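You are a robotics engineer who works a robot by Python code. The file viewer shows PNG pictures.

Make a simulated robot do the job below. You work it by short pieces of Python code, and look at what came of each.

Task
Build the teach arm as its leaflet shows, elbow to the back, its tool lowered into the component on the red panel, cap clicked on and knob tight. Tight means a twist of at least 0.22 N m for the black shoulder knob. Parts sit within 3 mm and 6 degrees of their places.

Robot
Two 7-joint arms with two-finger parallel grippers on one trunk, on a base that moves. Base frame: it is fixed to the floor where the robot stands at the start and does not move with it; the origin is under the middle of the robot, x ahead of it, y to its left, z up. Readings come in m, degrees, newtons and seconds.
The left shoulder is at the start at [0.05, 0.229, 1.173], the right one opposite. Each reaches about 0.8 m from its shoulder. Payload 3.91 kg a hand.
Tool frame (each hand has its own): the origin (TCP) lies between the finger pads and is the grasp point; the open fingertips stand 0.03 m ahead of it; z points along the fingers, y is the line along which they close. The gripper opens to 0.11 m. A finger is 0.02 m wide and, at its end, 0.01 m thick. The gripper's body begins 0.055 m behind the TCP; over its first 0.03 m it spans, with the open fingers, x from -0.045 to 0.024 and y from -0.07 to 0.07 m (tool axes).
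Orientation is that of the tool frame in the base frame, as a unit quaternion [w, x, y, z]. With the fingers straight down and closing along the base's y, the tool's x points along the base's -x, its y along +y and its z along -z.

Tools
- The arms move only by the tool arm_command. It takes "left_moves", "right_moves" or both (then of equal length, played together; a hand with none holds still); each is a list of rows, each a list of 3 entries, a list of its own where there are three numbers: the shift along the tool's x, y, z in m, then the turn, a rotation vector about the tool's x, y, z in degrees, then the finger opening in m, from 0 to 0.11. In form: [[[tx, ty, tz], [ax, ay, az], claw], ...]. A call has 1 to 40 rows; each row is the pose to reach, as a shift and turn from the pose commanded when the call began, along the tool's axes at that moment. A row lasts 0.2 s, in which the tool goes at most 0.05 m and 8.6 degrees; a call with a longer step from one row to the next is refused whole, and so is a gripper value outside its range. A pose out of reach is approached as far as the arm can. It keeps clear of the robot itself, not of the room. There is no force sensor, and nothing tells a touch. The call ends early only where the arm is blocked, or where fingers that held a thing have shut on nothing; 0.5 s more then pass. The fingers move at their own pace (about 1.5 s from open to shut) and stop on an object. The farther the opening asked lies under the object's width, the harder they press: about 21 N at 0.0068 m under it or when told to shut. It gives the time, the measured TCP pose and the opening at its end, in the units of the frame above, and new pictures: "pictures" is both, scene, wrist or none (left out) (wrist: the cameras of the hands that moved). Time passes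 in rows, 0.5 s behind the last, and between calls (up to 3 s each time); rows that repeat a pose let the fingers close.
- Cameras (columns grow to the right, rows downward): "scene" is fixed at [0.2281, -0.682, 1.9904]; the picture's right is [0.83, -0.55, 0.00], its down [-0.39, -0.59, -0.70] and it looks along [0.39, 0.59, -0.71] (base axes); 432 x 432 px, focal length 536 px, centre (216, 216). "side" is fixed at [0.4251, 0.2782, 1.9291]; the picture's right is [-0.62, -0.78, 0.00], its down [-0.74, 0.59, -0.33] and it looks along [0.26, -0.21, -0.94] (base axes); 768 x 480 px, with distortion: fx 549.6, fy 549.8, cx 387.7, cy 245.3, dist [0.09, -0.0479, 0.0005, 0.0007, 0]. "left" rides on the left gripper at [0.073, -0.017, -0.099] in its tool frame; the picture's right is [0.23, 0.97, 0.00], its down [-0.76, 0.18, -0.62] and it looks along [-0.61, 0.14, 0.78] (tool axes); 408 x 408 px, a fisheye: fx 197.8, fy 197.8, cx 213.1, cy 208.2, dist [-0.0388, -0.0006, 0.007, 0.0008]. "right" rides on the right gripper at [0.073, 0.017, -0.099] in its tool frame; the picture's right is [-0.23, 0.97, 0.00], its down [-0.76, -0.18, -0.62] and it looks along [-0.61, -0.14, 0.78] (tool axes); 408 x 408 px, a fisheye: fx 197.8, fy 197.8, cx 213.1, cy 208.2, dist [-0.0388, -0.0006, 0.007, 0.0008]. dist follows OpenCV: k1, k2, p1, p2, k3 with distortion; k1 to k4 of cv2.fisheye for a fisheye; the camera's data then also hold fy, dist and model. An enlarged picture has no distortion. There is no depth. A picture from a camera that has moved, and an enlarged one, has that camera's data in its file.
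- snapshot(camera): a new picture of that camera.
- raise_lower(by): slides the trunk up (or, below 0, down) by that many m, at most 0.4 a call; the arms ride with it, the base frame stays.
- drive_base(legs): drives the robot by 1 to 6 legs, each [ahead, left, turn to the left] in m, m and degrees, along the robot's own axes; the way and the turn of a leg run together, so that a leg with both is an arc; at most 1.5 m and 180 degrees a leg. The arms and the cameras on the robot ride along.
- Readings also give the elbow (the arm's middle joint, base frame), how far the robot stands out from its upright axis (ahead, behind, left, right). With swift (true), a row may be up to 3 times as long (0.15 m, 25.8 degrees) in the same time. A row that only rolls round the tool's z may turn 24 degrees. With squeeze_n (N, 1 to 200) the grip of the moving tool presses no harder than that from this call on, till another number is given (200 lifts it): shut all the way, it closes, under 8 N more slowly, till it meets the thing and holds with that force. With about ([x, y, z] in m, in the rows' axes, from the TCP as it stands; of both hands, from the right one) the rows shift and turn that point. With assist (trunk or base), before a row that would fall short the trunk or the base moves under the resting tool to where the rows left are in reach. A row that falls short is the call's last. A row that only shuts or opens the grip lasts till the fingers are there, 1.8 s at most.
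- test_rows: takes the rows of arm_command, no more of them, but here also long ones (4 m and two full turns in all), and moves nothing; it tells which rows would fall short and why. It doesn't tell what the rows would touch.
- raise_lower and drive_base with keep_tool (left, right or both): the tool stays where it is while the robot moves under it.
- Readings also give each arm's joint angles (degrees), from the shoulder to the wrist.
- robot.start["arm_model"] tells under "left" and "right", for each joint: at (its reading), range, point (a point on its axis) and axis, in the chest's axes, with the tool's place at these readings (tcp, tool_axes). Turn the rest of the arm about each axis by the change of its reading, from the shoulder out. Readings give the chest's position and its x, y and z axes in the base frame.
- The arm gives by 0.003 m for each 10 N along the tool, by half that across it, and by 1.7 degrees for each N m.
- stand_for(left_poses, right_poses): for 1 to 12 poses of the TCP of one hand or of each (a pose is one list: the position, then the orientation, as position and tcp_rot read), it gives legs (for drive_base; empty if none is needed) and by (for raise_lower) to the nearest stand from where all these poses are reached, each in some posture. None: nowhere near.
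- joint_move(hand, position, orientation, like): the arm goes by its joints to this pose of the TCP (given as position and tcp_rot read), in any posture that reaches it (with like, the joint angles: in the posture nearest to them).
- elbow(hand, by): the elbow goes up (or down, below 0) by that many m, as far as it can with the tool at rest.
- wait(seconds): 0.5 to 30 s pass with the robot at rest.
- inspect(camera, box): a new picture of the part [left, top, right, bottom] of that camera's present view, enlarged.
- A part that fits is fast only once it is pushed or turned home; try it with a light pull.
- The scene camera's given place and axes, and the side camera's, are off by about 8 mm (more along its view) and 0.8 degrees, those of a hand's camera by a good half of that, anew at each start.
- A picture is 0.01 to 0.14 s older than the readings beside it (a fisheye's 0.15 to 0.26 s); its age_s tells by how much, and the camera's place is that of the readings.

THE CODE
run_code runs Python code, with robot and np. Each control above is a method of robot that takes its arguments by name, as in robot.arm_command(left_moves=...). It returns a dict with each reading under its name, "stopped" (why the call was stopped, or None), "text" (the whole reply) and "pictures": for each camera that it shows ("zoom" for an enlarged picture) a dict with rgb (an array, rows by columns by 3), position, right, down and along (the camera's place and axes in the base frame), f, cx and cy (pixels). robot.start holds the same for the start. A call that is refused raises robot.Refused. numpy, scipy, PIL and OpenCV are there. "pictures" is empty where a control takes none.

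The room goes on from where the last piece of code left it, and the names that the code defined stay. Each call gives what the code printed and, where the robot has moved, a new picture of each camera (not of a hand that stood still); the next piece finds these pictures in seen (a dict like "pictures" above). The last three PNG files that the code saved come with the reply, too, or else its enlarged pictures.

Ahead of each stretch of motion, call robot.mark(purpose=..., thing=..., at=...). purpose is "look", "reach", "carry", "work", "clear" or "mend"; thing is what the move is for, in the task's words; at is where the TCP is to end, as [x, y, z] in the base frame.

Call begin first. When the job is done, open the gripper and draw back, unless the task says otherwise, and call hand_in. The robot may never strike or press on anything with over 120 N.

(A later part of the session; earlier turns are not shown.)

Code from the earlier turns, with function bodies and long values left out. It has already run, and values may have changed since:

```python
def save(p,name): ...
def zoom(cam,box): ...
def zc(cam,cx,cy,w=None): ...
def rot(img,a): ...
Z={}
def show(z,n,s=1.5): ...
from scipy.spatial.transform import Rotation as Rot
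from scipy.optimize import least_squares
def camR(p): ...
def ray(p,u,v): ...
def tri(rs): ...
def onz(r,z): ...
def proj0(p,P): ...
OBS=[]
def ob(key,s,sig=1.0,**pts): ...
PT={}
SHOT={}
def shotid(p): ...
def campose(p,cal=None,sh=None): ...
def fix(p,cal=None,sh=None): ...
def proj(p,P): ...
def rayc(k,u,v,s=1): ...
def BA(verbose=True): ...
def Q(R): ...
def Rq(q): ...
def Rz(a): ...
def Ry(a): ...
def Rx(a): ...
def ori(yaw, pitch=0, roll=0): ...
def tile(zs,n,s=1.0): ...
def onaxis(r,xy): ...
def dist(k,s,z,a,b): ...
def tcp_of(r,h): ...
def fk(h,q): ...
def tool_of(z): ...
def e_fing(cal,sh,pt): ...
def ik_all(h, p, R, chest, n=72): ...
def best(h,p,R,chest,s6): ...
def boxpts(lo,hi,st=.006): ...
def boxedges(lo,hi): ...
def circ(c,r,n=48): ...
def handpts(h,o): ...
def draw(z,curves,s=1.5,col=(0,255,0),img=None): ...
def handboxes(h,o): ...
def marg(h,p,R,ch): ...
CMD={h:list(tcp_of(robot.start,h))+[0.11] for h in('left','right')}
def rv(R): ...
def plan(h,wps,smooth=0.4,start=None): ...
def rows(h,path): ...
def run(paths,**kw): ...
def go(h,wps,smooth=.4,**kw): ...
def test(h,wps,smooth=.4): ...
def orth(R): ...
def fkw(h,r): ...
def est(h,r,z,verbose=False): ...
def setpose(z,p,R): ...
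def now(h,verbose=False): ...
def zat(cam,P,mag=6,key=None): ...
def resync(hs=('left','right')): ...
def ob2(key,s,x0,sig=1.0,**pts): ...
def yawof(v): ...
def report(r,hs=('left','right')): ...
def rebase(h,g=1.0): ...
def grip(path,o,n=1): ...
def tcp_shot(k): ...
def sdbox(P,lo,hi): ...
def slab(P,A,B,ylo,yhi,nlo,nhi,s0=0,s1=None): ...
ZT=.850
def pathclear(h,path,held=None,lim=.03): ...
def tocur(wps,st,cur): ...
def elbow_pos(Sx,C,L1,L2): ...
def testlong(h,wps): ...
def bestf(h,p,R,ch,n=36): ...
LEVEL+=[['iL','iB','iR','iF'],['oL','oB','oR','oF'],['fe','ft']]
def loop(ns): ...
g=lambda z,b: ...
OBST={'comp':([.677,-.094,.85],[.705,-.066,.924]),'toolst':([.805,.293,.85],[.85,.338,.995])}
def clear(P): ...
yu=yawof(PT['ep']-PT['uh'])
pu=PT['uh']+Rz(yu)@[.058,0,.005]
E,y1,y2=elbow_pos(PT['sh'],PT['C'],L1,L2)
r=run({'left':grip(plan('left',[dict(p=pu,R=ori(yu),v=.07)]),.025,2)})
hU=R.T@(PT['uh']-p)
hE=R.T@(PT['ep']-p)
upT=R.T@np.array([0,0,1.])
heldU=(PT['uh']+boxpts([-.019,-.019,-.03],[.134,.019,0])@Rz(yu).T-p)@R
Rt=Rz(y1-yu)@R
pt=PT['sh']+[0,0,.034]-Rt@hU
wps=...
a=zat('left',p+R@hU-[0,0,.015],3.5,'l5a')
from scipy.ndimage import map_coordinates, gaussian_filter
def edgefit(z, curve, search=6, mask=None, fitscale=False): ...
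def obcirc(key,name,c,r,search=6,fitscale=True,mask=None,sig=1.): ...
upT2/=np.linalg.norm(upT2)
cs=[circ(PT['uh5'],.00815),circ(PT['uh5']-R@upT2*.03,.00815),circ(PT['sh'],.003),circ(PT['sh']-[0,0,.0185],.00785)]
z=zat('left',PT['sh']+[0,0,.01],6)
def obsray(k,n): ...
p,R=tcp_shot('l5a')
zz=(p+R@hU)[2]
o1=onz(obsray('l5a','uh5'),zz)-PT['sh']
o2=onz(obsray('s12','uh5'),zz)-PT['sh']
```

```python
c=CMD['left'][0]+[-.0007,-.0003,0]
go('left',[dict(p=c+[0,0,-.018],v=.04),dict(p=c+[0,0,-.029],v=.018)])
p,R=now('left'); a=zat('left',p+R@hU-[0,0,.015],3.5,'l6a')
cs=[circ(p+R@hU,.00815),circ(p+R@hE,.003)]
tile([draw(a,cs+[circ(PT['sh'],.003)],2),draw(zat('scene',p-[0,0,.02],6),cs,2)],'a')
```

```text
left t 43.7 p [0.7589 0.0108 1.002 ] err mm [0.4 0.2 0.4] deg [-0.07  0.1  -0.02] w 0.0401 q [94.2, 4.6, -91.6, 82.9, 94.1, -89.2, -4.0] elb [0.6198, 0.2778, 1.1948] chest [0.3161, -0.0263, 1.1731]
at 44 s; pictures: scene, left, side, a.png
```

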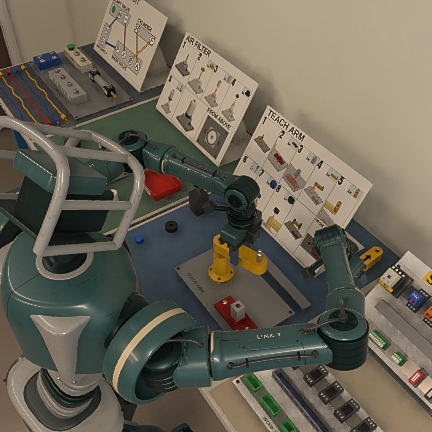

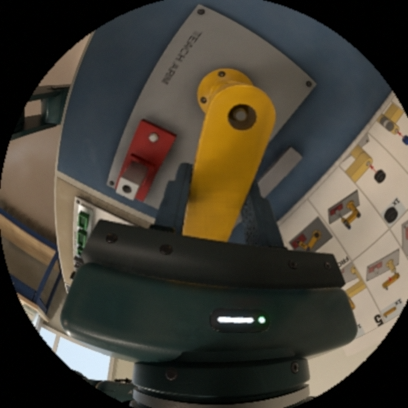

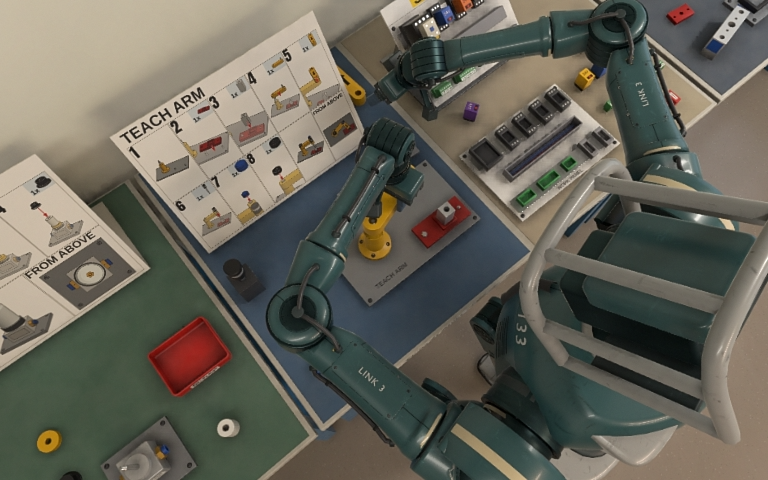

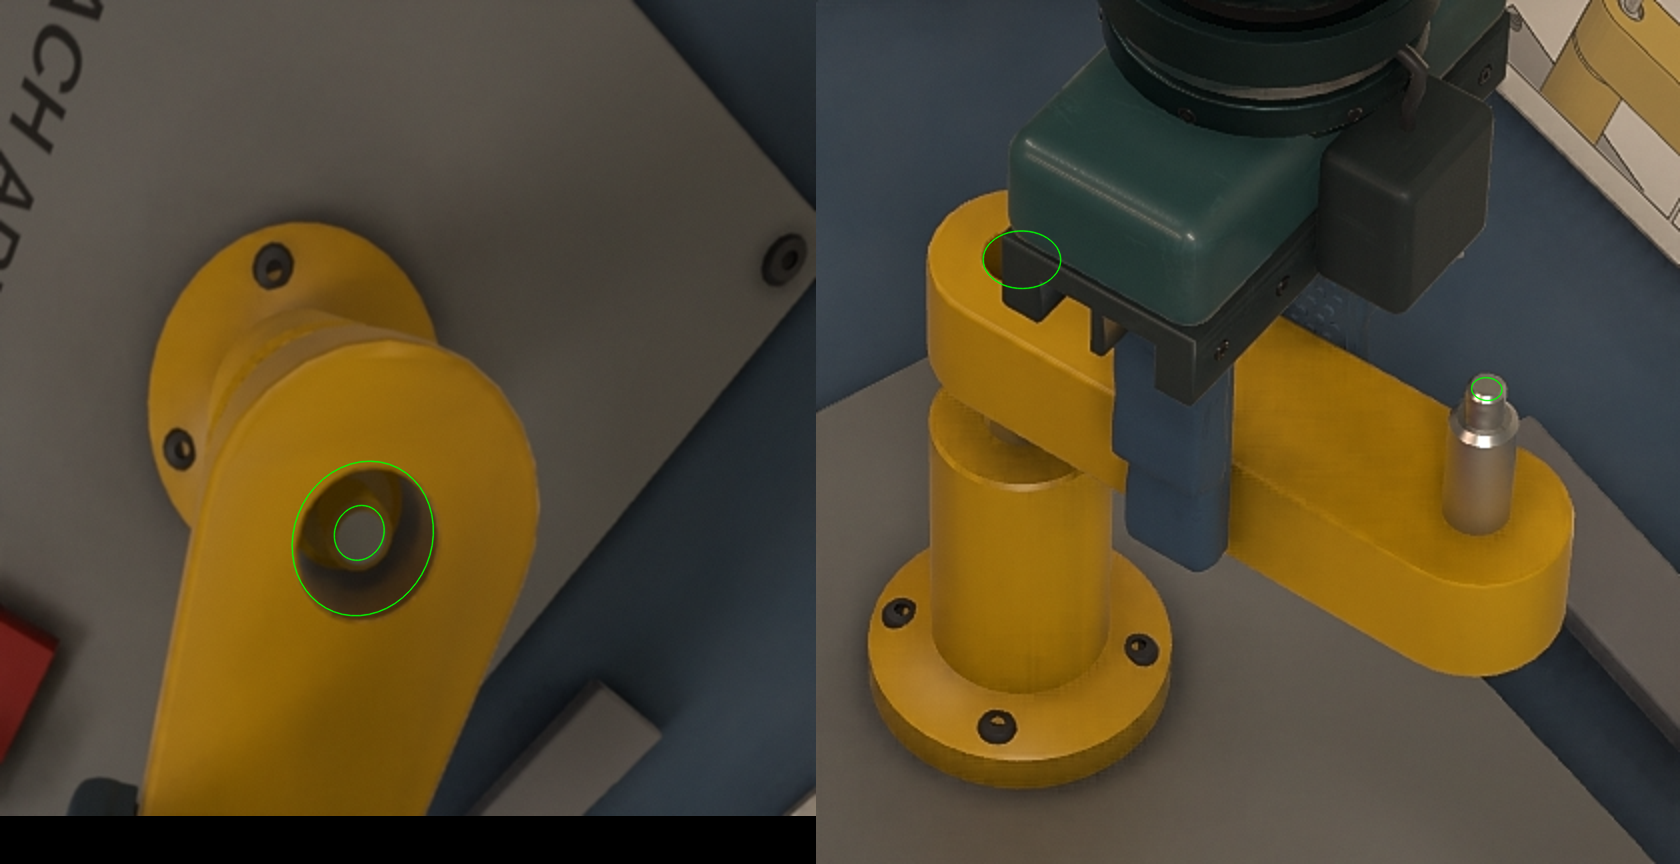

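```python
c=CMD['left'][0].copy()
go('left',[dict(p=c+[0,0,-.0218],v=.026)])
p,R=now('left'); a=zat('left',p+R@hU-[0,0,.0],3.5,'l7a')
cs=[circ(p+R@hU,.00815),circ(p+R@hE,.003)]
tile([draw(a,cs+[circ(PT['sh'],.003)],2),draw(zat('scene',p-[0,0,.02],6),cs,2)],'a')
```

```text
left t 45.3 p [0.7591 0.0103 0.9813] err mm [ 0.6 -0.3  1.4] deg [0.03 0.15 0.03] w 0.0401 q [92.1, 4.5, -92.9, 82.9, 92.2, -87.6, -3.8] elb [0.6206, 0.2761, 1.1831] chest [0.316, -0.0264, 1.1732]
at 45 s; pictures: scene, left, side, a.png
```

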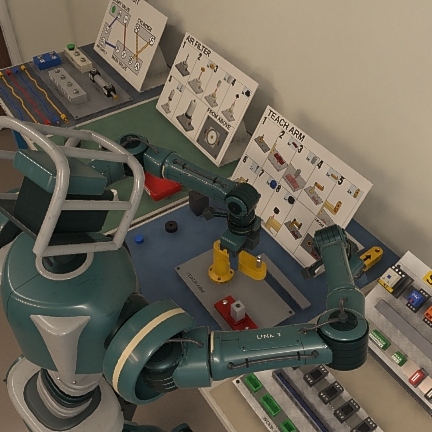

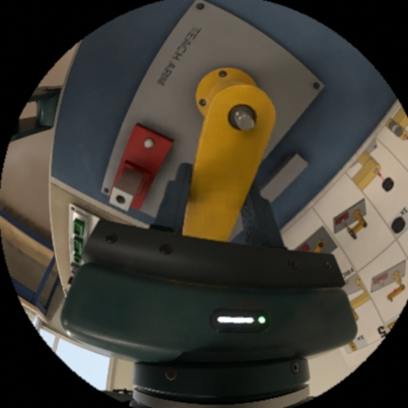

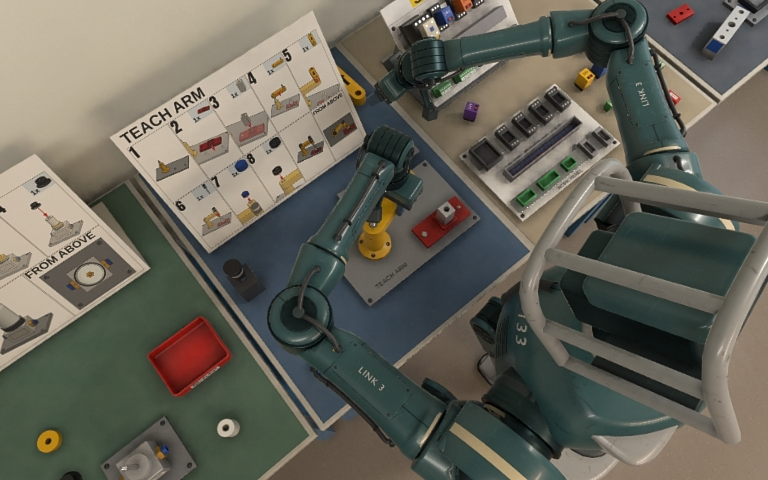

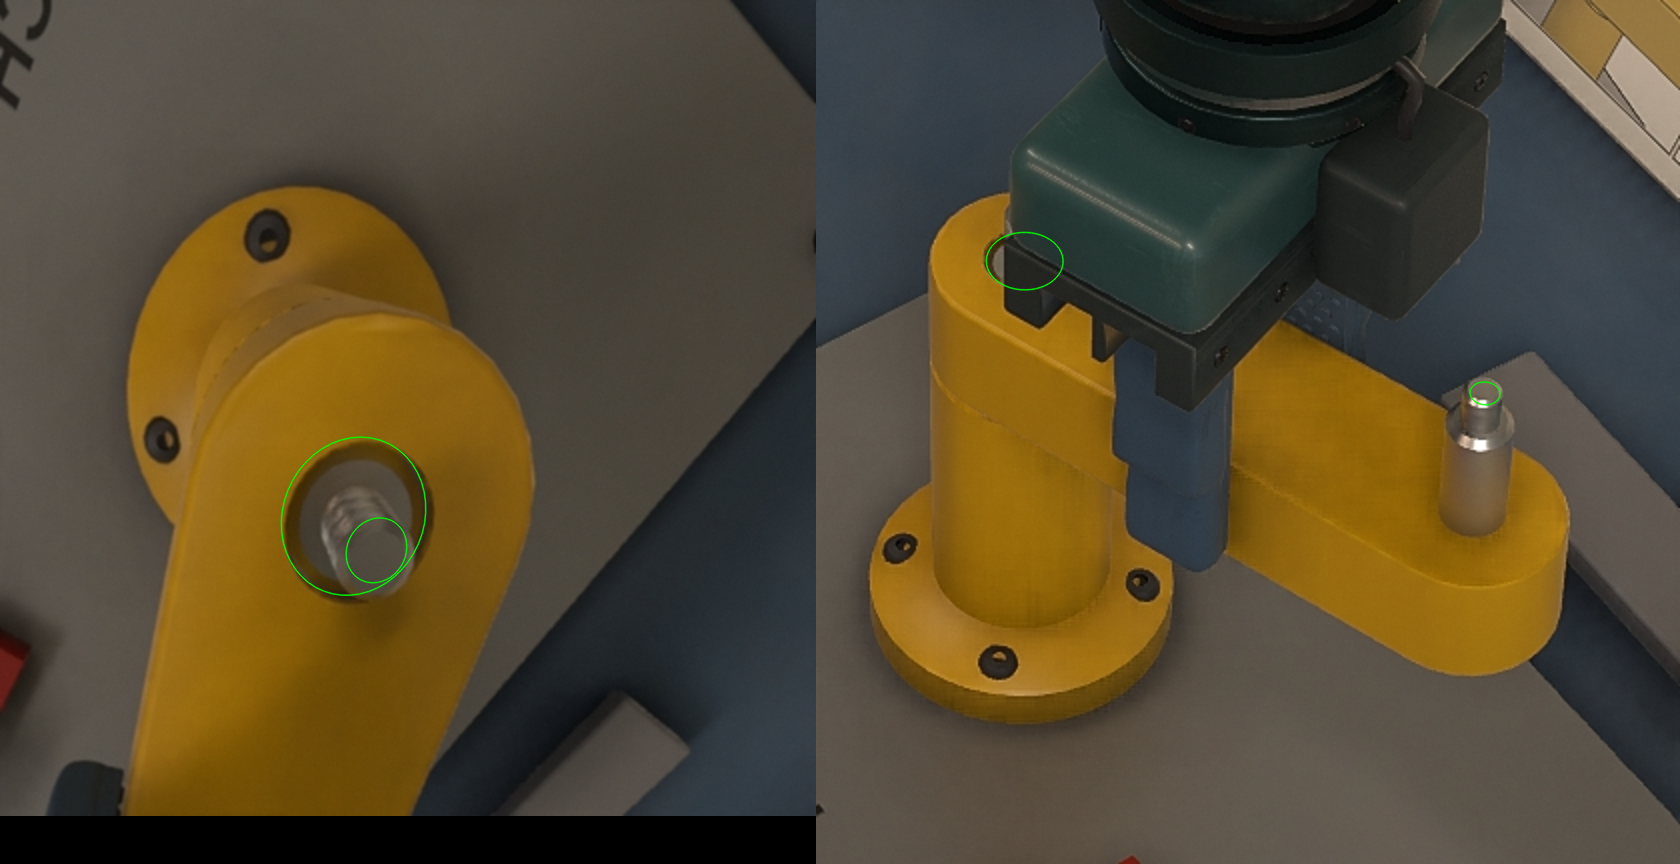

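```python
OBST['upper']=([.72,-.065,.945],[.80,.087,.977]); OBST['epin']=([.769,-.051,.97],[.787,-.034,1.015])
OBST['toolst']=([.805,.293,.85],[.85,.338,.92]); tt=PT['tooltop']; print(tt,(PT['hFL']+PT['hBR'])/2)
OBST['tool']=(tt-[.016,.016,.07],tt+[.016,.016,0])
Rtl=ori(-67,15); ptl=tt-[0,0,.017]-Rtl[:,2]*.014
c,R0,_=CMD['left']; pa=[(c,R0,.062)]
pa+=plan('left',[dict(p=c+[0,0,.058],v=.12),dict(p=ptl+[-.01,-.03,.068],R=Rtl,o=.056,v=.2),dict(p=ptl+[0,0,.05],v=.1)],start=pa[-1]); print(len(pa),pathclear('left',pa[3:]),ptl)
t=robot.test_rows(left_moves=rows('left',pa))['text']; print(t); assert 'every row' in t
robot.mark(purpose='clear',thing='upper arm',at=[float(v) for v in pa[-1][0]])
run({'left':pa})
Ez=np.array([E[0],E[1],1.0])
tile([zat('side',Ez+[-.015,.04,0],6,'s13'),zat('scene',Ez+[-.015,.04,0],6,'c13')],'a',1.5)
a=zat('right',PT['fe']+[.03,0,0],4,'r11a'); b=zat('right',[1.0,-.15,.92],1.6,'r11b')
cs=[circ(PT['fe'],.00725),circ(PT['ft'],.0078),np.array([PT['lfBR'],PT['lfTR']*.6+PT['lfBR']*.4]),np.array([PT['rkB'],PT['rkT']])]
tile([draw(a,cs,2),draw(b,cs,2)],'b')
```

```text
[0.827  0.3161 0.9935] [0.8268 0.3162 0.9186]
15 {'col': (0.019, 2), 'upper': (0.016, 0), 'tool': (0.0168, 11)} [0.8256 0.3194 0.99  ]
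every row is in reach
left t 49.0 p [0.8258 0.3203 1.0404] err mm [0.2 0.9 0.4] deg [0.03 0.34 0.11] w 0.0559 q [91.1, 40.8, -82.3, 71.8, 99.3, -88.4, -47.2] elb [0.5188, 0.4452, 1.1806] chest [0.315, -0.0253, 1.1747]
at 49 s; pictures: scene, left, side, a.png, b.png
```

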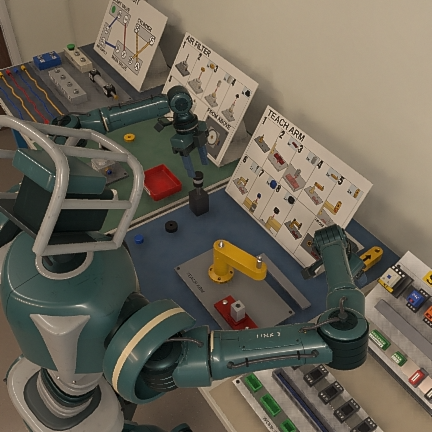

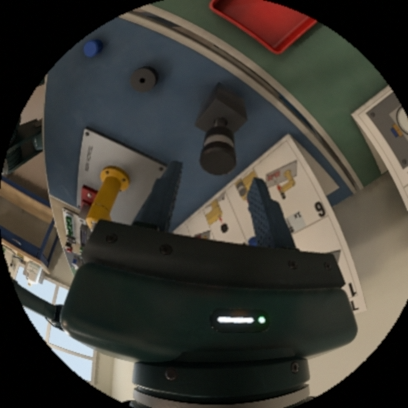

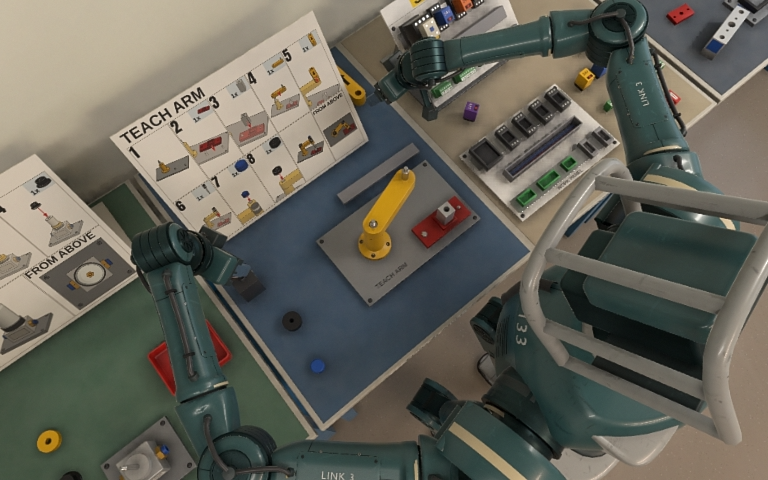

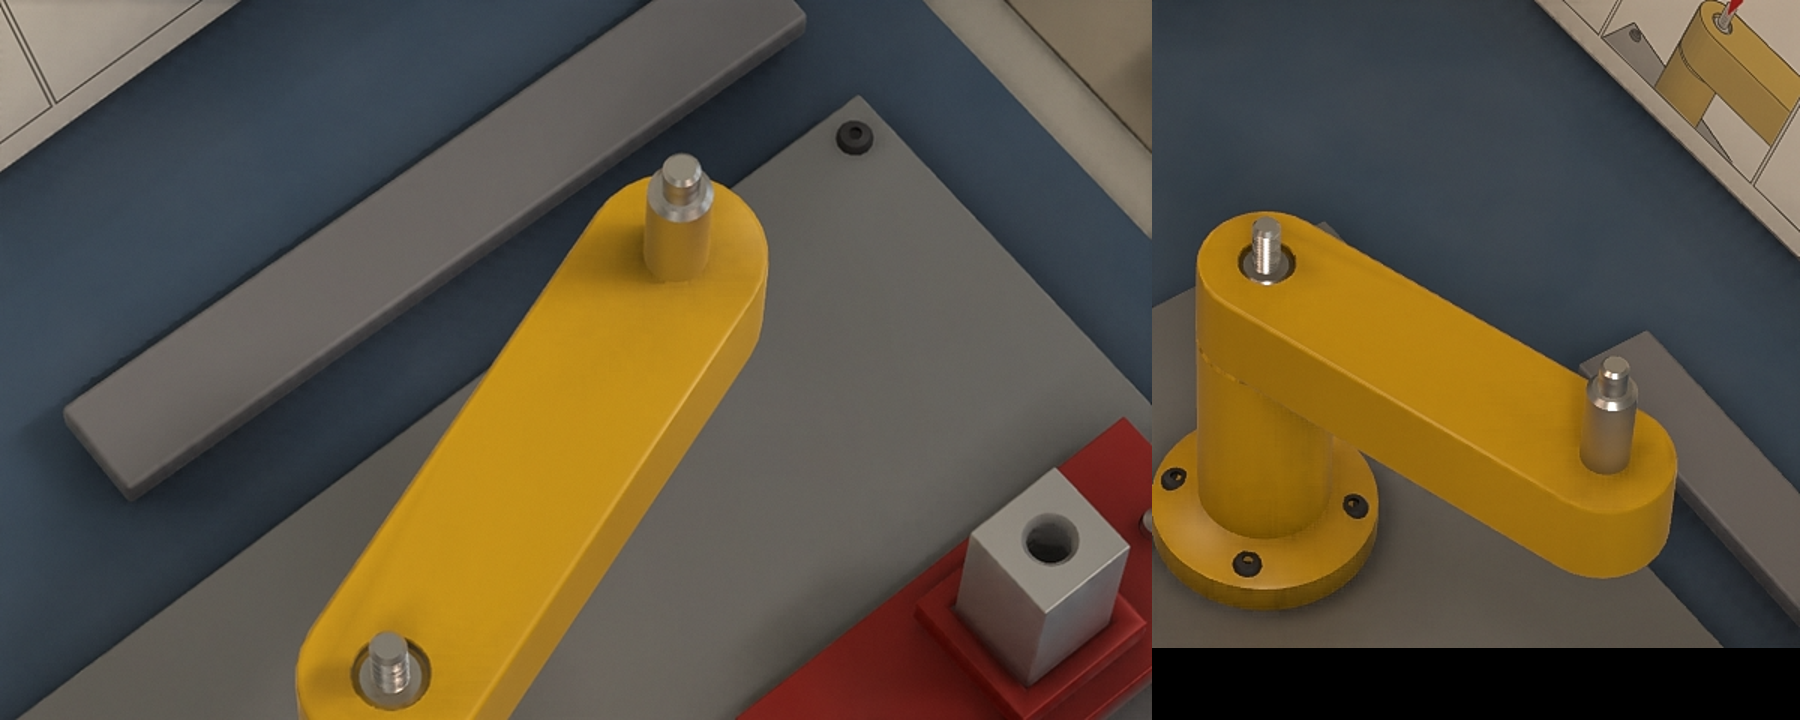

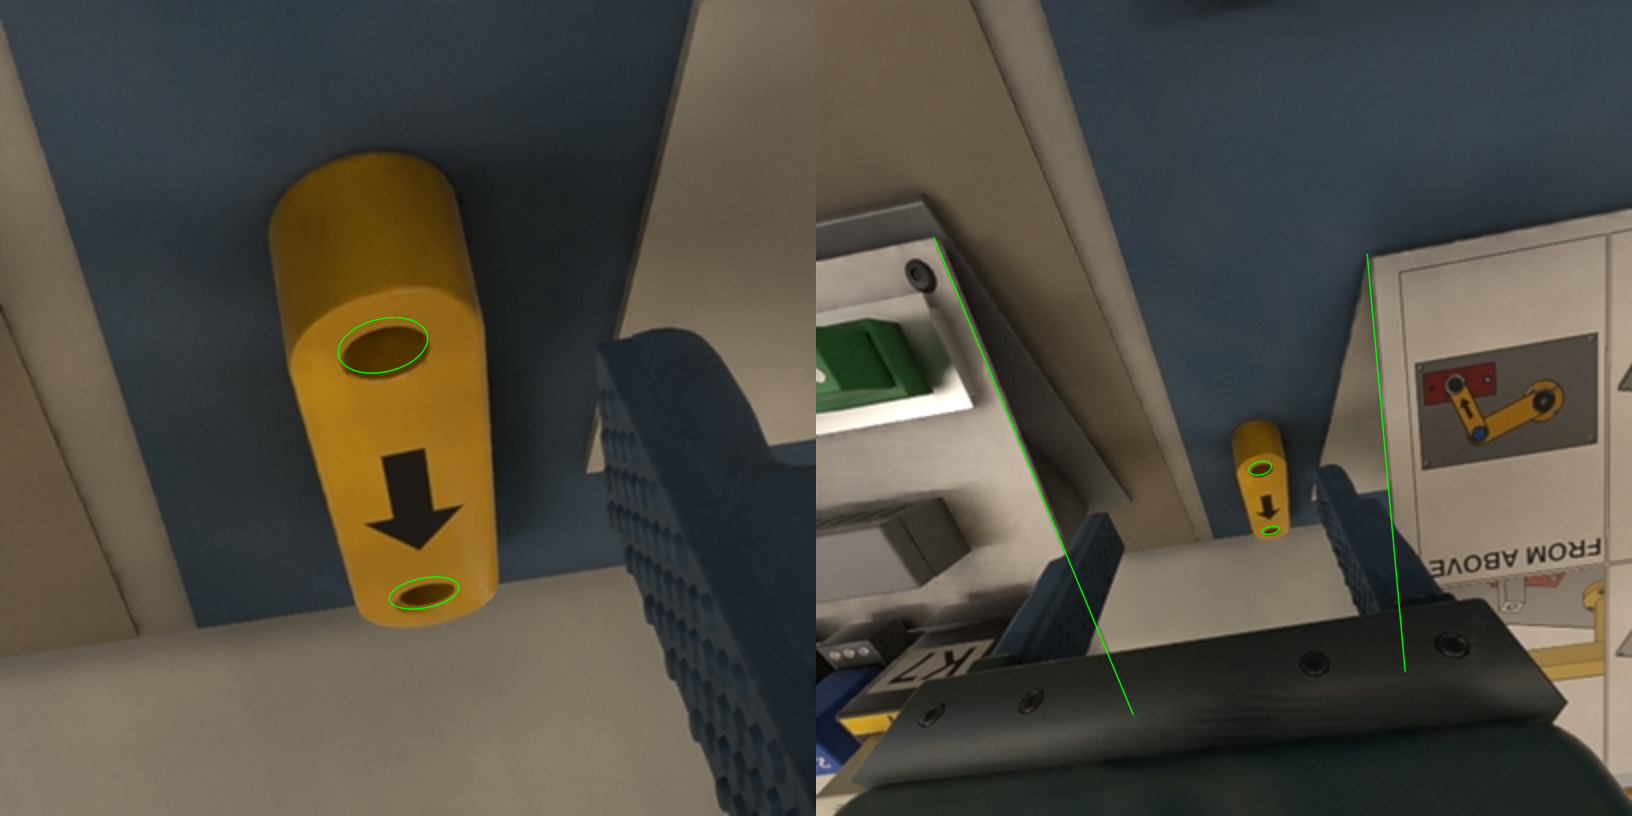

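```python
ob('s13',1.5,E=(681.5,169.5)); ob2('c13',1.5,1152,E=(1615.5,366))
ob('r11a',2,fe=(385,352),ft=(425.5,596))
BA(False); print('E',PT['E'],E,PT['fe'],PT['ft'],np.linalg.norm((PT['E']-PT['sh'])[:2]),np.linalg.norm((PT['E']-PT['C'])[:2]))
fy=yawof(PT['ft']-PT['fe']); Rf=ori(fy,30); d=Rz(fy)@[1,0,0]; nrm=Rz(fy)@[0,1,0]
tip=PT['fe']+d*.046-nrm*.018; tip[2]=ZT+.004+.005; pf=tip-Rf[:,2]*.03; print(fy,pf)
rebase('right',.8)
wps=[dict(p=pf-d*.015+[0,0,.03],R=Rf,v=.1),dict(p=pf,v=.06)]
pa=plan('right',wps); m=pathclear('right',pa); print(m); t=robot.test_rows(right_moves=rows('right',pa))['text']; print(t)
assert 'every row' in t and m['leaf'][0]>.007
robot.mark(purpose='reach',thing='forearm',at=[float(v) for v in pf])
run({'right':pa})
a=zat('right',PT['fe']+[.02,0,-.01],2.5,'r12a')
tile([draw(a,[circ(PT['fe'],.00725),circ(PT['ft'],.0078)],2),draw(zat('scene',PT['fe']+[0,0,.05],4),[],2)],'a')
```

```text
E [ 0.7785 -0.043   1.0122] [ 0.7776 -0.0424  0.9914] [ 1.0423 -0.1256  0.8785] [ 1.1365 -0.1165  0.8786] 0.11569912718842397 0.09519383007473095
5.549015749308797 [ 1.0749 -0.1406  0.885 ]
{'leaf': (0.0083, 7), 'foot': (0.0092, 10), 'rack': (0.0177, 2), 'k7': (0.0252, 0), 'table': (0.004, 10)}
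every row is in reach
right t 51.6 p [ 1.0754 -0.1404  0.8843] err mm [ 0.5  0.1 -0.7] deg [-0.   -0.04  0.18] w 0.0844 q [82.0, 21.1, -103.5, 38.0, -96.9, 47.0, -149.5] elb [0.7163, -0.2694, 1.1287] chest [0.3149, -0.0253, 1.1747]
at 52 s; pictures: scene, right, side, a.png
```

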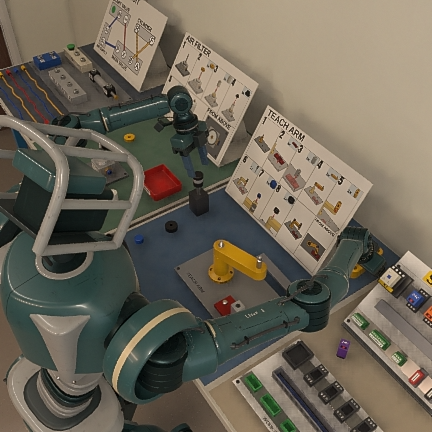

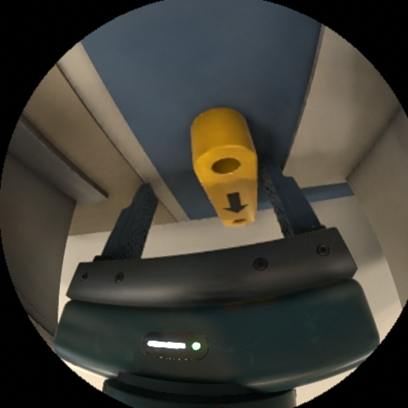

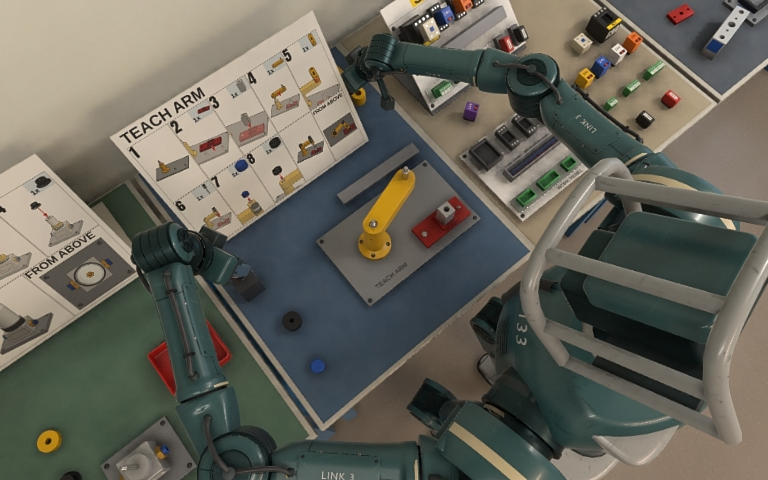

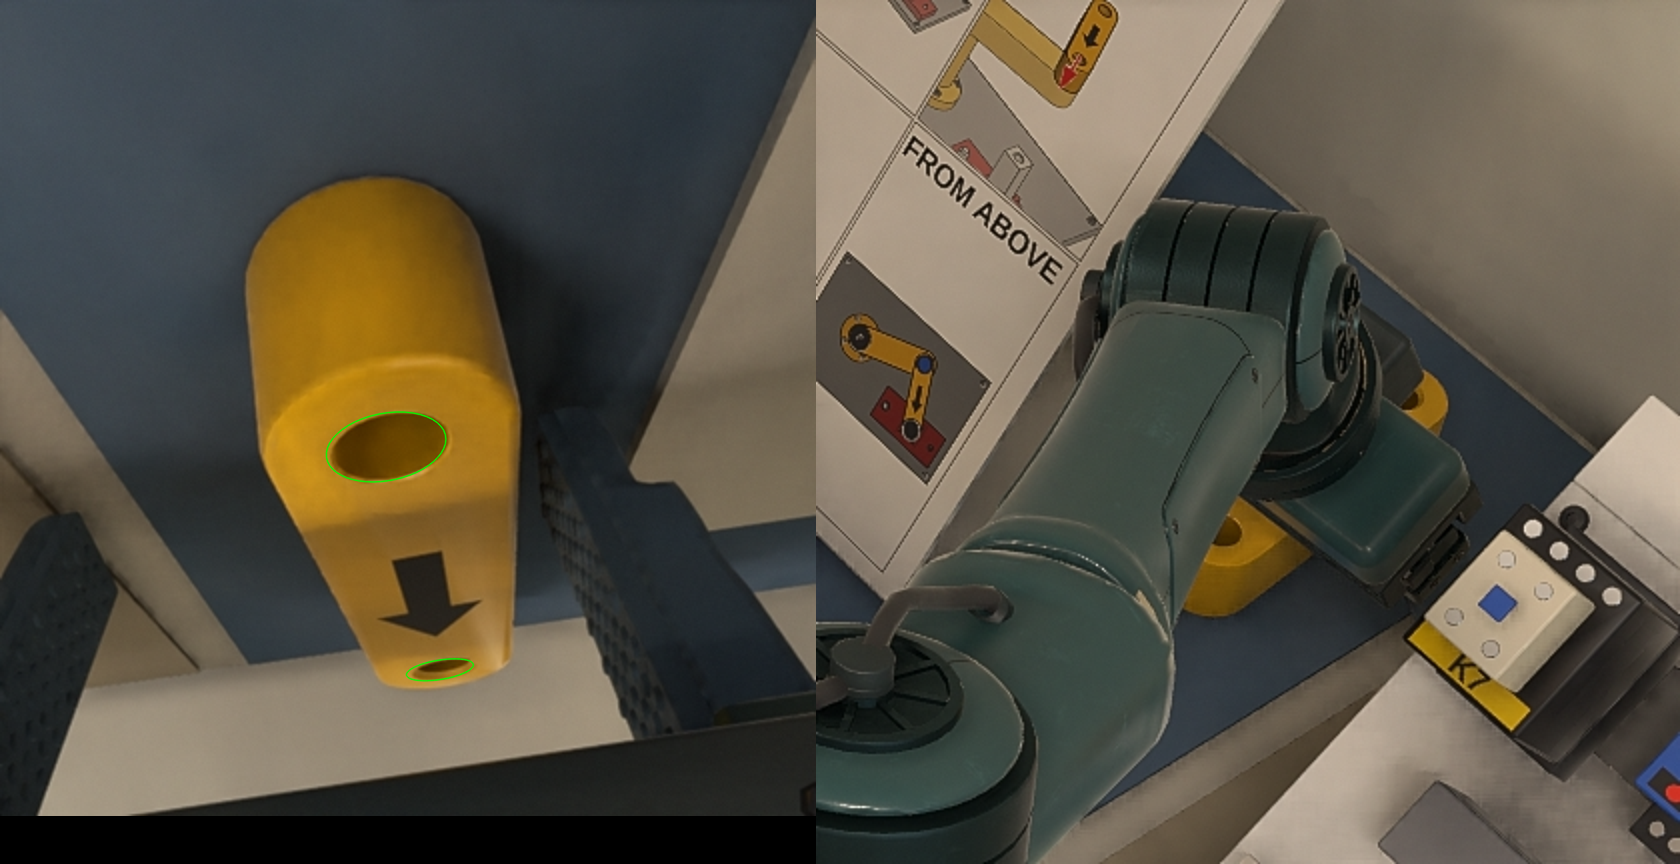

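```python
ob('r12a',2,fe=(388.5,447),ft=(441.5,669.5))
c,R0,_=CMD['right']
r=run({'right':[(c,R0,.02)]*2})
p,R=now('right'); feP=PT['fe'].copy(); ftP=PT['ft'].copy()
hF=R.T@(feP-p); hF[1]=0; hT=R.T@(ftP-p); hT[1]=0
a=zat('right',p+R@hF+[.02,0,-.01],2.5,'r13a')
cs=[circ(p+R@hF,.00725),circ(p+R@hT,.0078),circ(p+R@hF-[0,0,.028],.0165)]
tile([draw(a,cs,2),draw(zat('side',p+R@hF,6,'s14'),cs,1.5)],'a')
```

```text
right t 53.0 p [ 1.0755 -0.141   0.8858] err mm [ 0.6 -0.4  0.8] deg [ 0.06 -0.06  0.25] w 0.0315 q [82.1, 21.4, -103.5, 38.3, -96.9, 47.0, -149.5] elb [0.7151, -0.2701, 1.1296] chest [0.315, -0.0253, 1.1747]
at 53 s; pictures: scene, right, side, a.png
```

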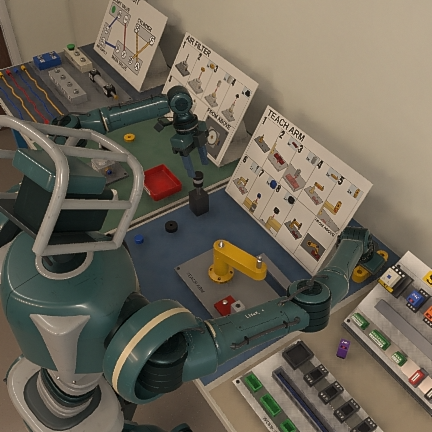

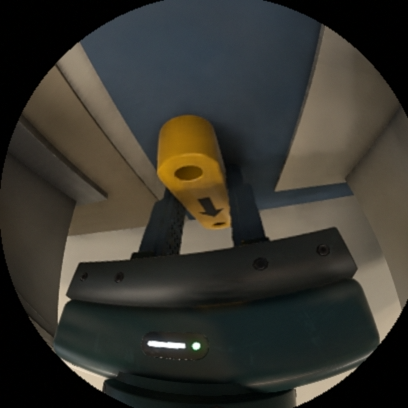

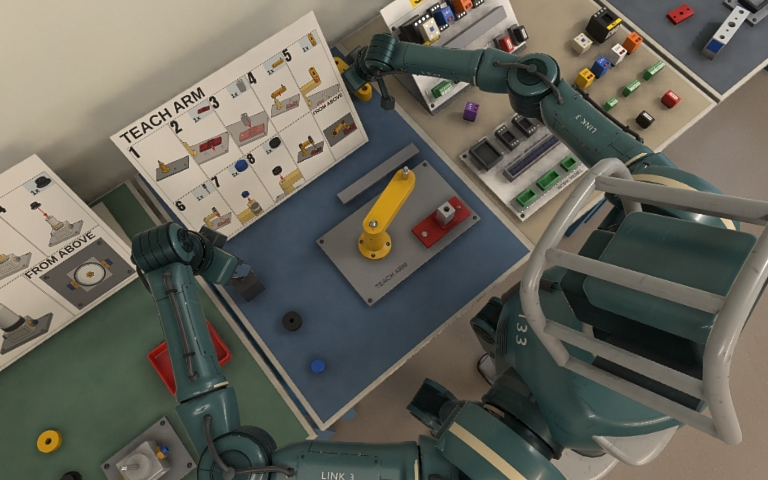

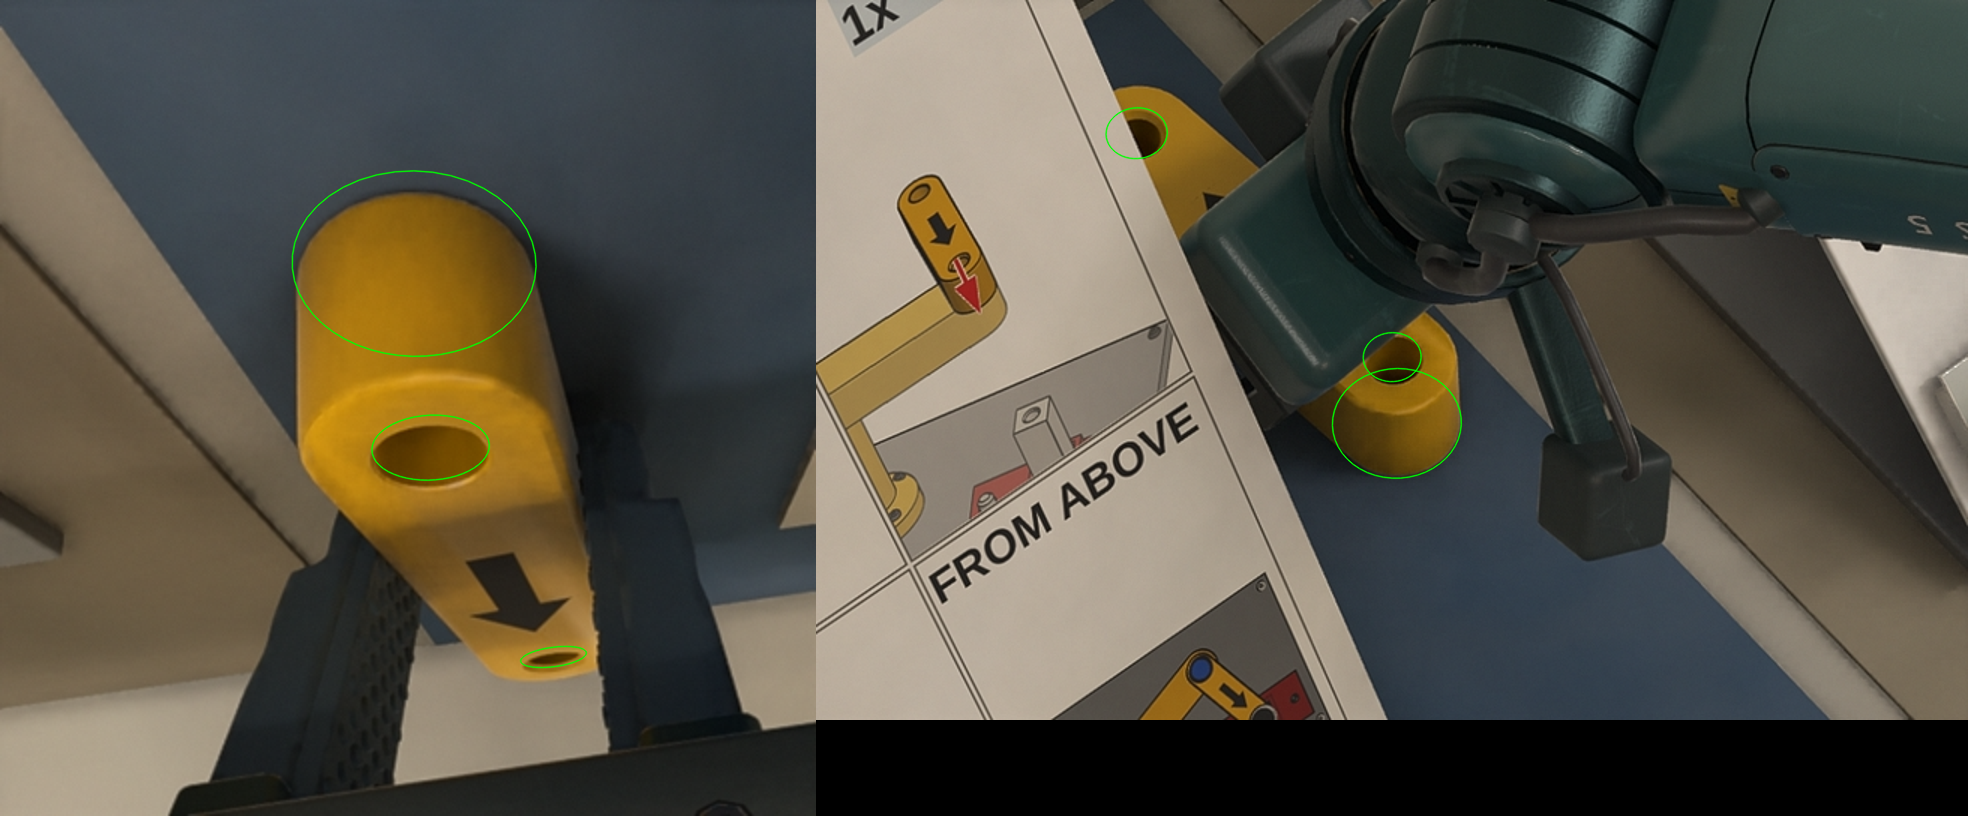

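```python
ob('r13a',2,fe2=(431,456.5),ft2=(554,659)); ob2('s14',1.5,816,fe2=(1392.5,357),ft2=(1137,133))
[L for L in LEVEL if 'fe' in L][0].extend(['fe2','ft2']); BA(False)
p,R=tcp_shot('r13a'); hF=R.T@(PT['fe2']-p); hT=R.T@(PT['ft2']-p); upF=R.T@np.array([0,0,1.]); print(p,PT['fe2'],PT['ft2'],hF,hT,upF)
f2y=yawof(PT['ft2']-PT['fe2'])
heldF=(PT['fe2']+boxpts([-.016,-.016,-.028],[.111,.016,0])@Rz(f2y).T-p)@R
Ep=PT['E']; y1=yawof(Ep-PT['sh']); y2=yawof(PT['C']-Ep)
TILT=Rot.from_rotvec(Rz(y1)@[0,np.radians(.85),0]).as_matrix(); ax=TILT@[0,0,1.]; print(ax,y2)
Rt=TILT@Rz(y2-f2y)@R; pt=Ep+ax*(.028+.005)-Rt@hF; print(pt)
CMD['right'][:2]=[p,R]
wps=[dict(p=p-d*.015+[0,-.006,.03],v=.1),dict(p=[.955,-.156,.975],v=.16),dict(p=[.885,-.15,1.055],R=Rz(-25)@R,v=.18),dict(p=[.81,-.11,1.07],R=Rz(-95)@R),dict(p=pt+[0,0,.014],R=Rt),dict(p=pt,v=.04)]
pa=plan('right',wps); m=pathclear('right',pa,heldF); print(len(pa),m); t=robot.test_rows(right_moves=rows('right',pa))['text']; print(t)
```

```text
[ 1.0753 -0.1409  0.8855] [ 1.0443 -0.1442  0.8788] [ 1.1383 -0.1345  0.8787] [ 0.0303 -0.0002 -0.0099] [-0.0514 -0.      0.0375] [-0.5009  0.0011 -0.8655]
[ 0.005  -0.014   0.9999] -157.1467129856315
[ 0.7499 -0.0557  1.0519]
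30 {'leaf': (0.01, 0), 'rack': (0.0179, 2), 'k7': (0.0266, 4), 'table': (0.0054, 0), 'epin': (0.0022, 29)}
every row is in reach
at 53 s; pictures: scene, side
```

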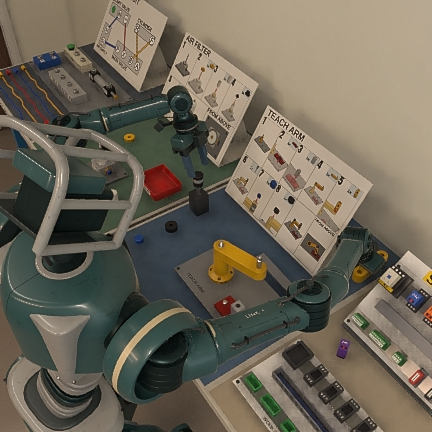

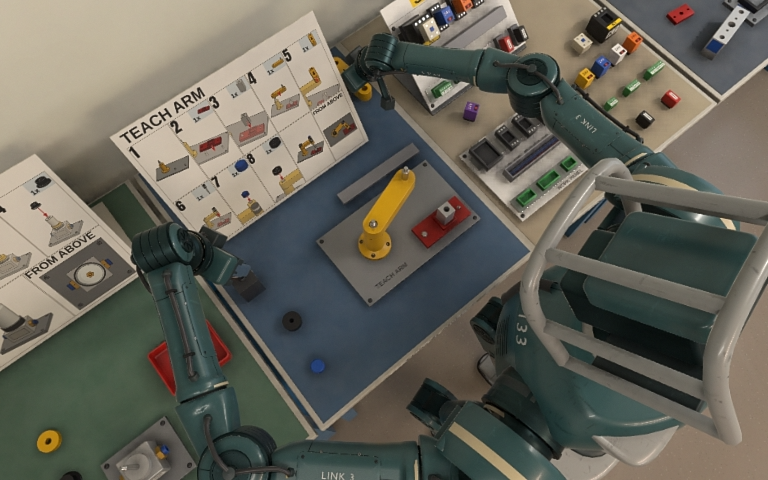

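```python
robot.mark(purpose='carry',thing='forearm',at=[float(v) for v in pt-ax*.043])
run({'right':pa})
p,R=now('right'); a=zat('right',Ep+[0,0,.005],2.6,'r14a')
def circ3(c,r,n,N=48):
    u=np.cross(n,[1,0,0.]);u/=np.linalg.norm(u);v=np.cross(n,u);a=np.linspace(0,2*np.pi,N); return np.array(c)+r*(np.outer(np.cos(a),u)+np.outer(np.sin(a),v))
cs=[circ(p+R@hF,.00725),circ(p+R@hT,.0078),circ(Ep-ax*.038,.007),circ(Ep-ax*.012,.007),circ3(Ep-ax*.038,.02,ax)]
tile([draw(a,[],2),draw(a,cs,2)],'a')
tile([draw(zat('side',p-[0,0,.03],6,'s15'),cs),draw(zat('scene',p-[0,0,.03],6,'c15'),cs)],'b')
```

```text
right t 59.3 p [ 0.7513 -0.0533  1.0507] err mm [ 1.3  2.5 -1.2] deg [-0.21  0.06 -0.07] w 0.0315 q [114.4, 20.8, -119.0, 83.1, -43.9, 97.1, 40.5] elb [0.6982, -0.2761, 1.2848] chest [0.3163, -0.0249, 1.1729]
at 59 s; pictures: scene, right, side, a.png, b.png
```

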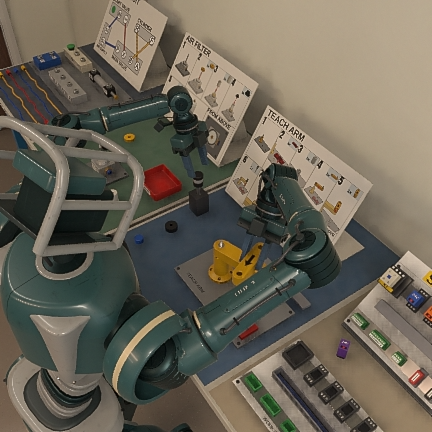

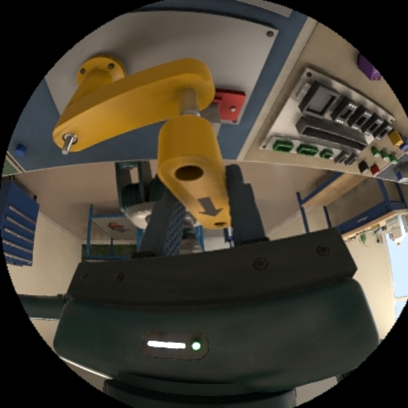

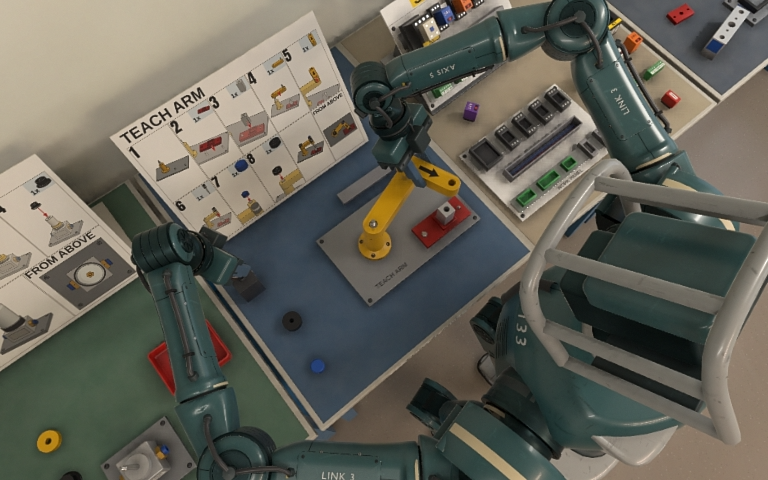

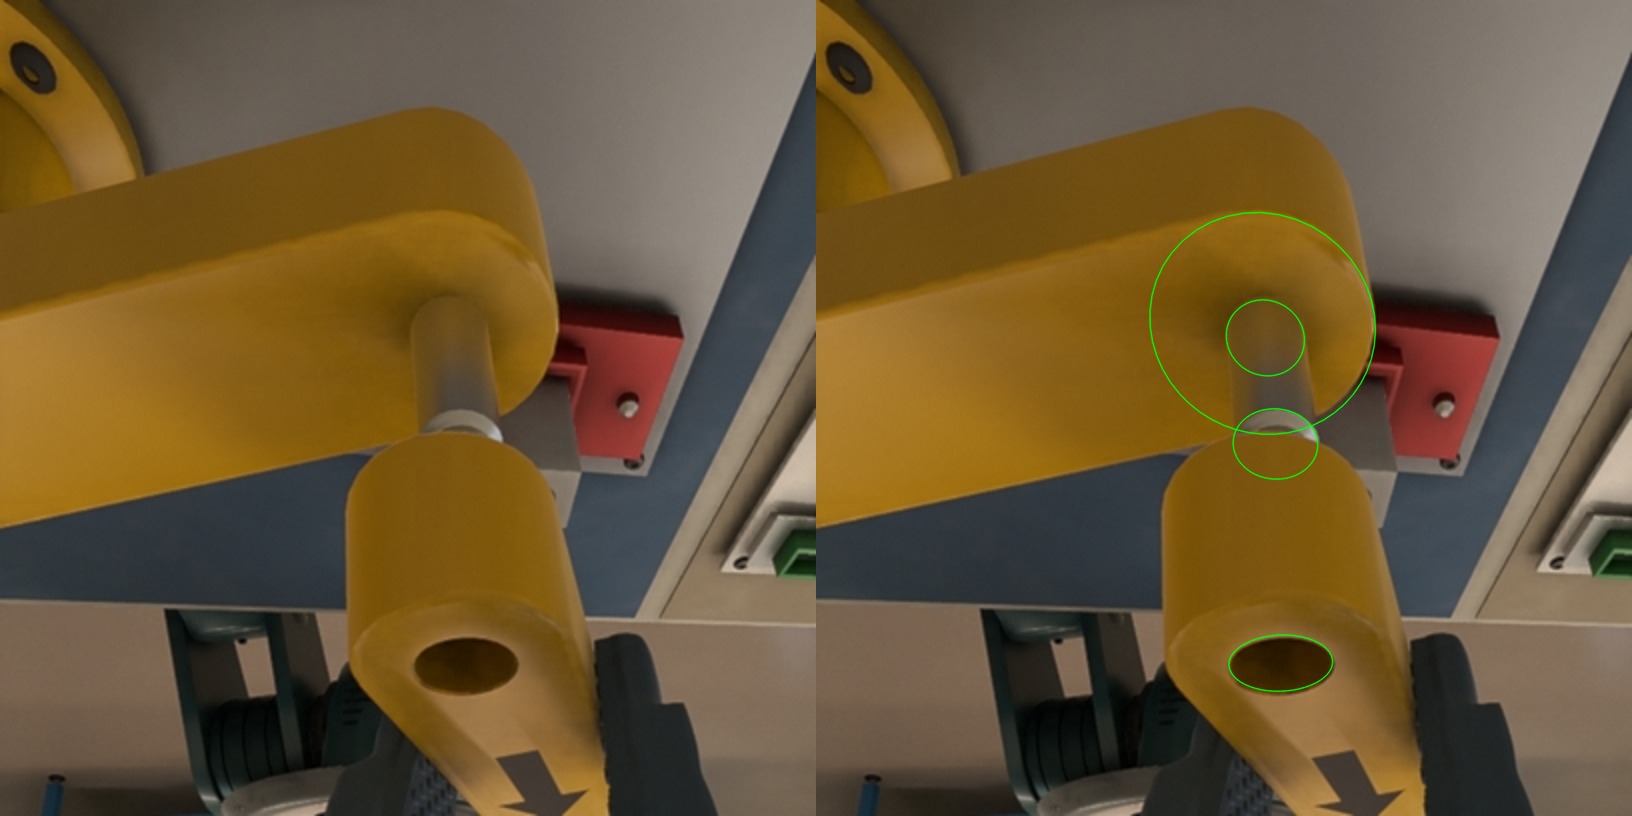

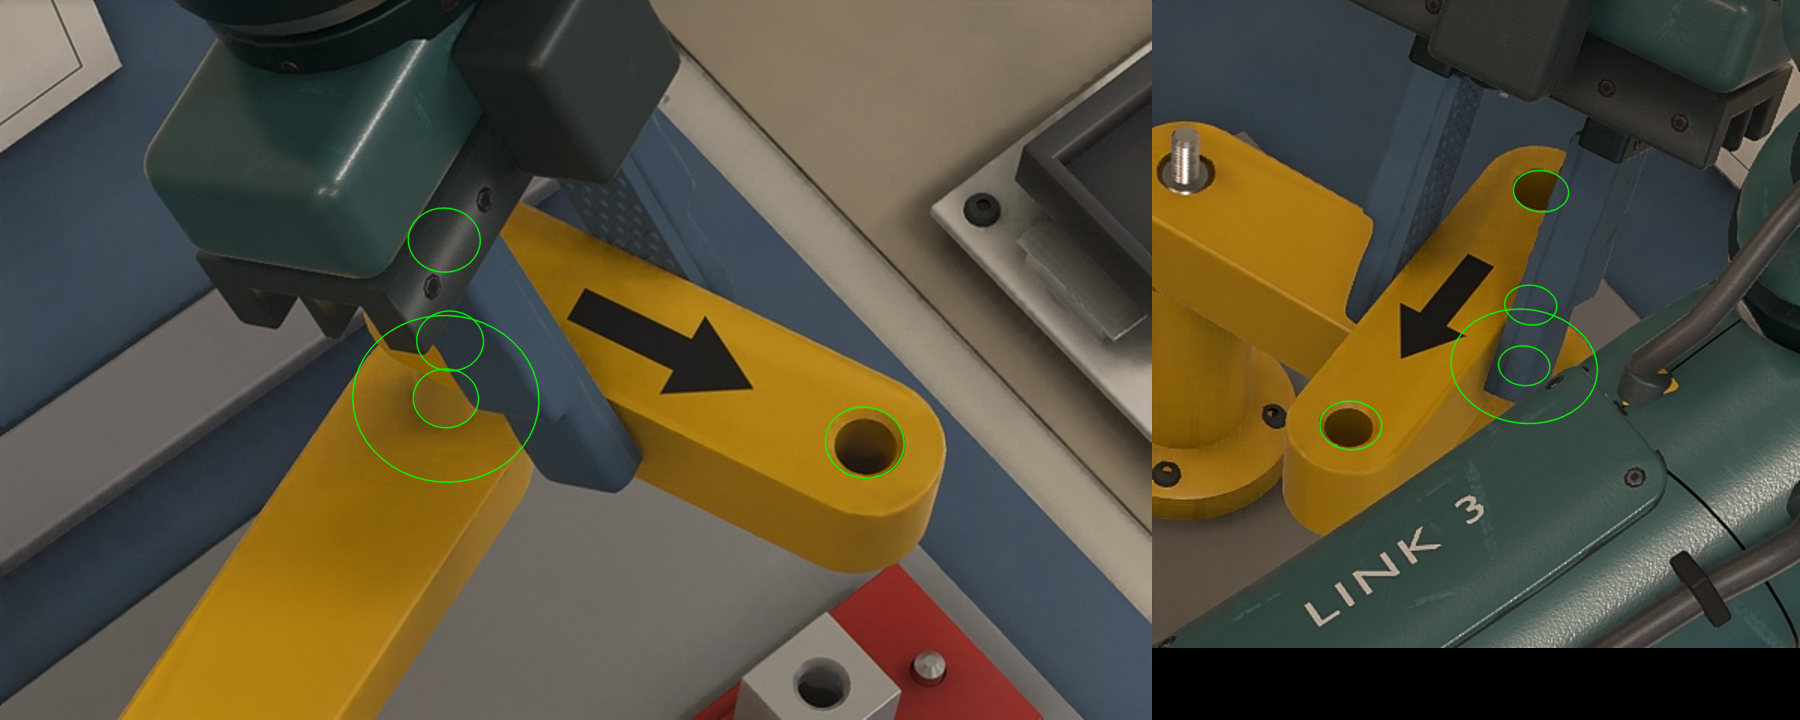

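```python
ob('r14a',2,fe3=(466.5,666),pinS=(629,413),uBR=(684,337))
ob('s15',1.5,ft3=(866,443)); ob2('c15',1.5,1152,ft3=(1349,424),fe3=(1539.5,190.5))
b=zat('right',p+R@hT,6,'r14b'); a=zat('right',PT['sh'],5,'r14c')
ps=BA(False); print('shot',SHOT[shotid(Z['r14a'])]*1e3)
p2,R2=tcp_shot('r14a')
def axoff(P,A,ax): v=P-A; return (v-ax*(v@ax))*1e3,(v@ax)*1e3
print(axoff(PT['fe3'],Ep,ax),axoff(p2+R2@hF,Ep,ax),axoff(p+R@hF,Ep,ax))
dd=(R@(hT-hF)); print(axoff(PT['ft3']-dd,Ep,ax),PT['ft3']-PT['fe3'],dd,np.degrees(R@upF-ax))
cs=[circ(PT['fe3'],.00725),circ(PT['ft3'],.0078),circ(Ep-ax*.038,.007),circ(Ep-ax*.012,.007),circ3(Ep-ax*.038,.02,ax),circ(PT['sh'],.003)]
tile([draw(zat('right',Ep-ax*.02,5),cs,2),draw(b,cs,1),draw(a,cs,1)],'a')
```

```text
shot [-0.2126 -0.0528  0.2572 -0.3367  0.4513  0.0144]
(array([0.9505, 2.1641, 0.0255]), np.float64(32.012811121229454)) (array([1.1135, 2.3104, 0.0267]), np.float64(31.962102854355933)) (array([1.3525, 2.3789, 0.0264]), np.float64(31.66291795250091))
(array([0.9533, 2.4535, 0.0295]), np.float64(32.14537458569808)) [-0.0871 -0.0363  0.0002] [-0.0871 -0.0366  0.    ] [0.0569 0.2114 0.0022]
at 59 s; pictures: a.png
```

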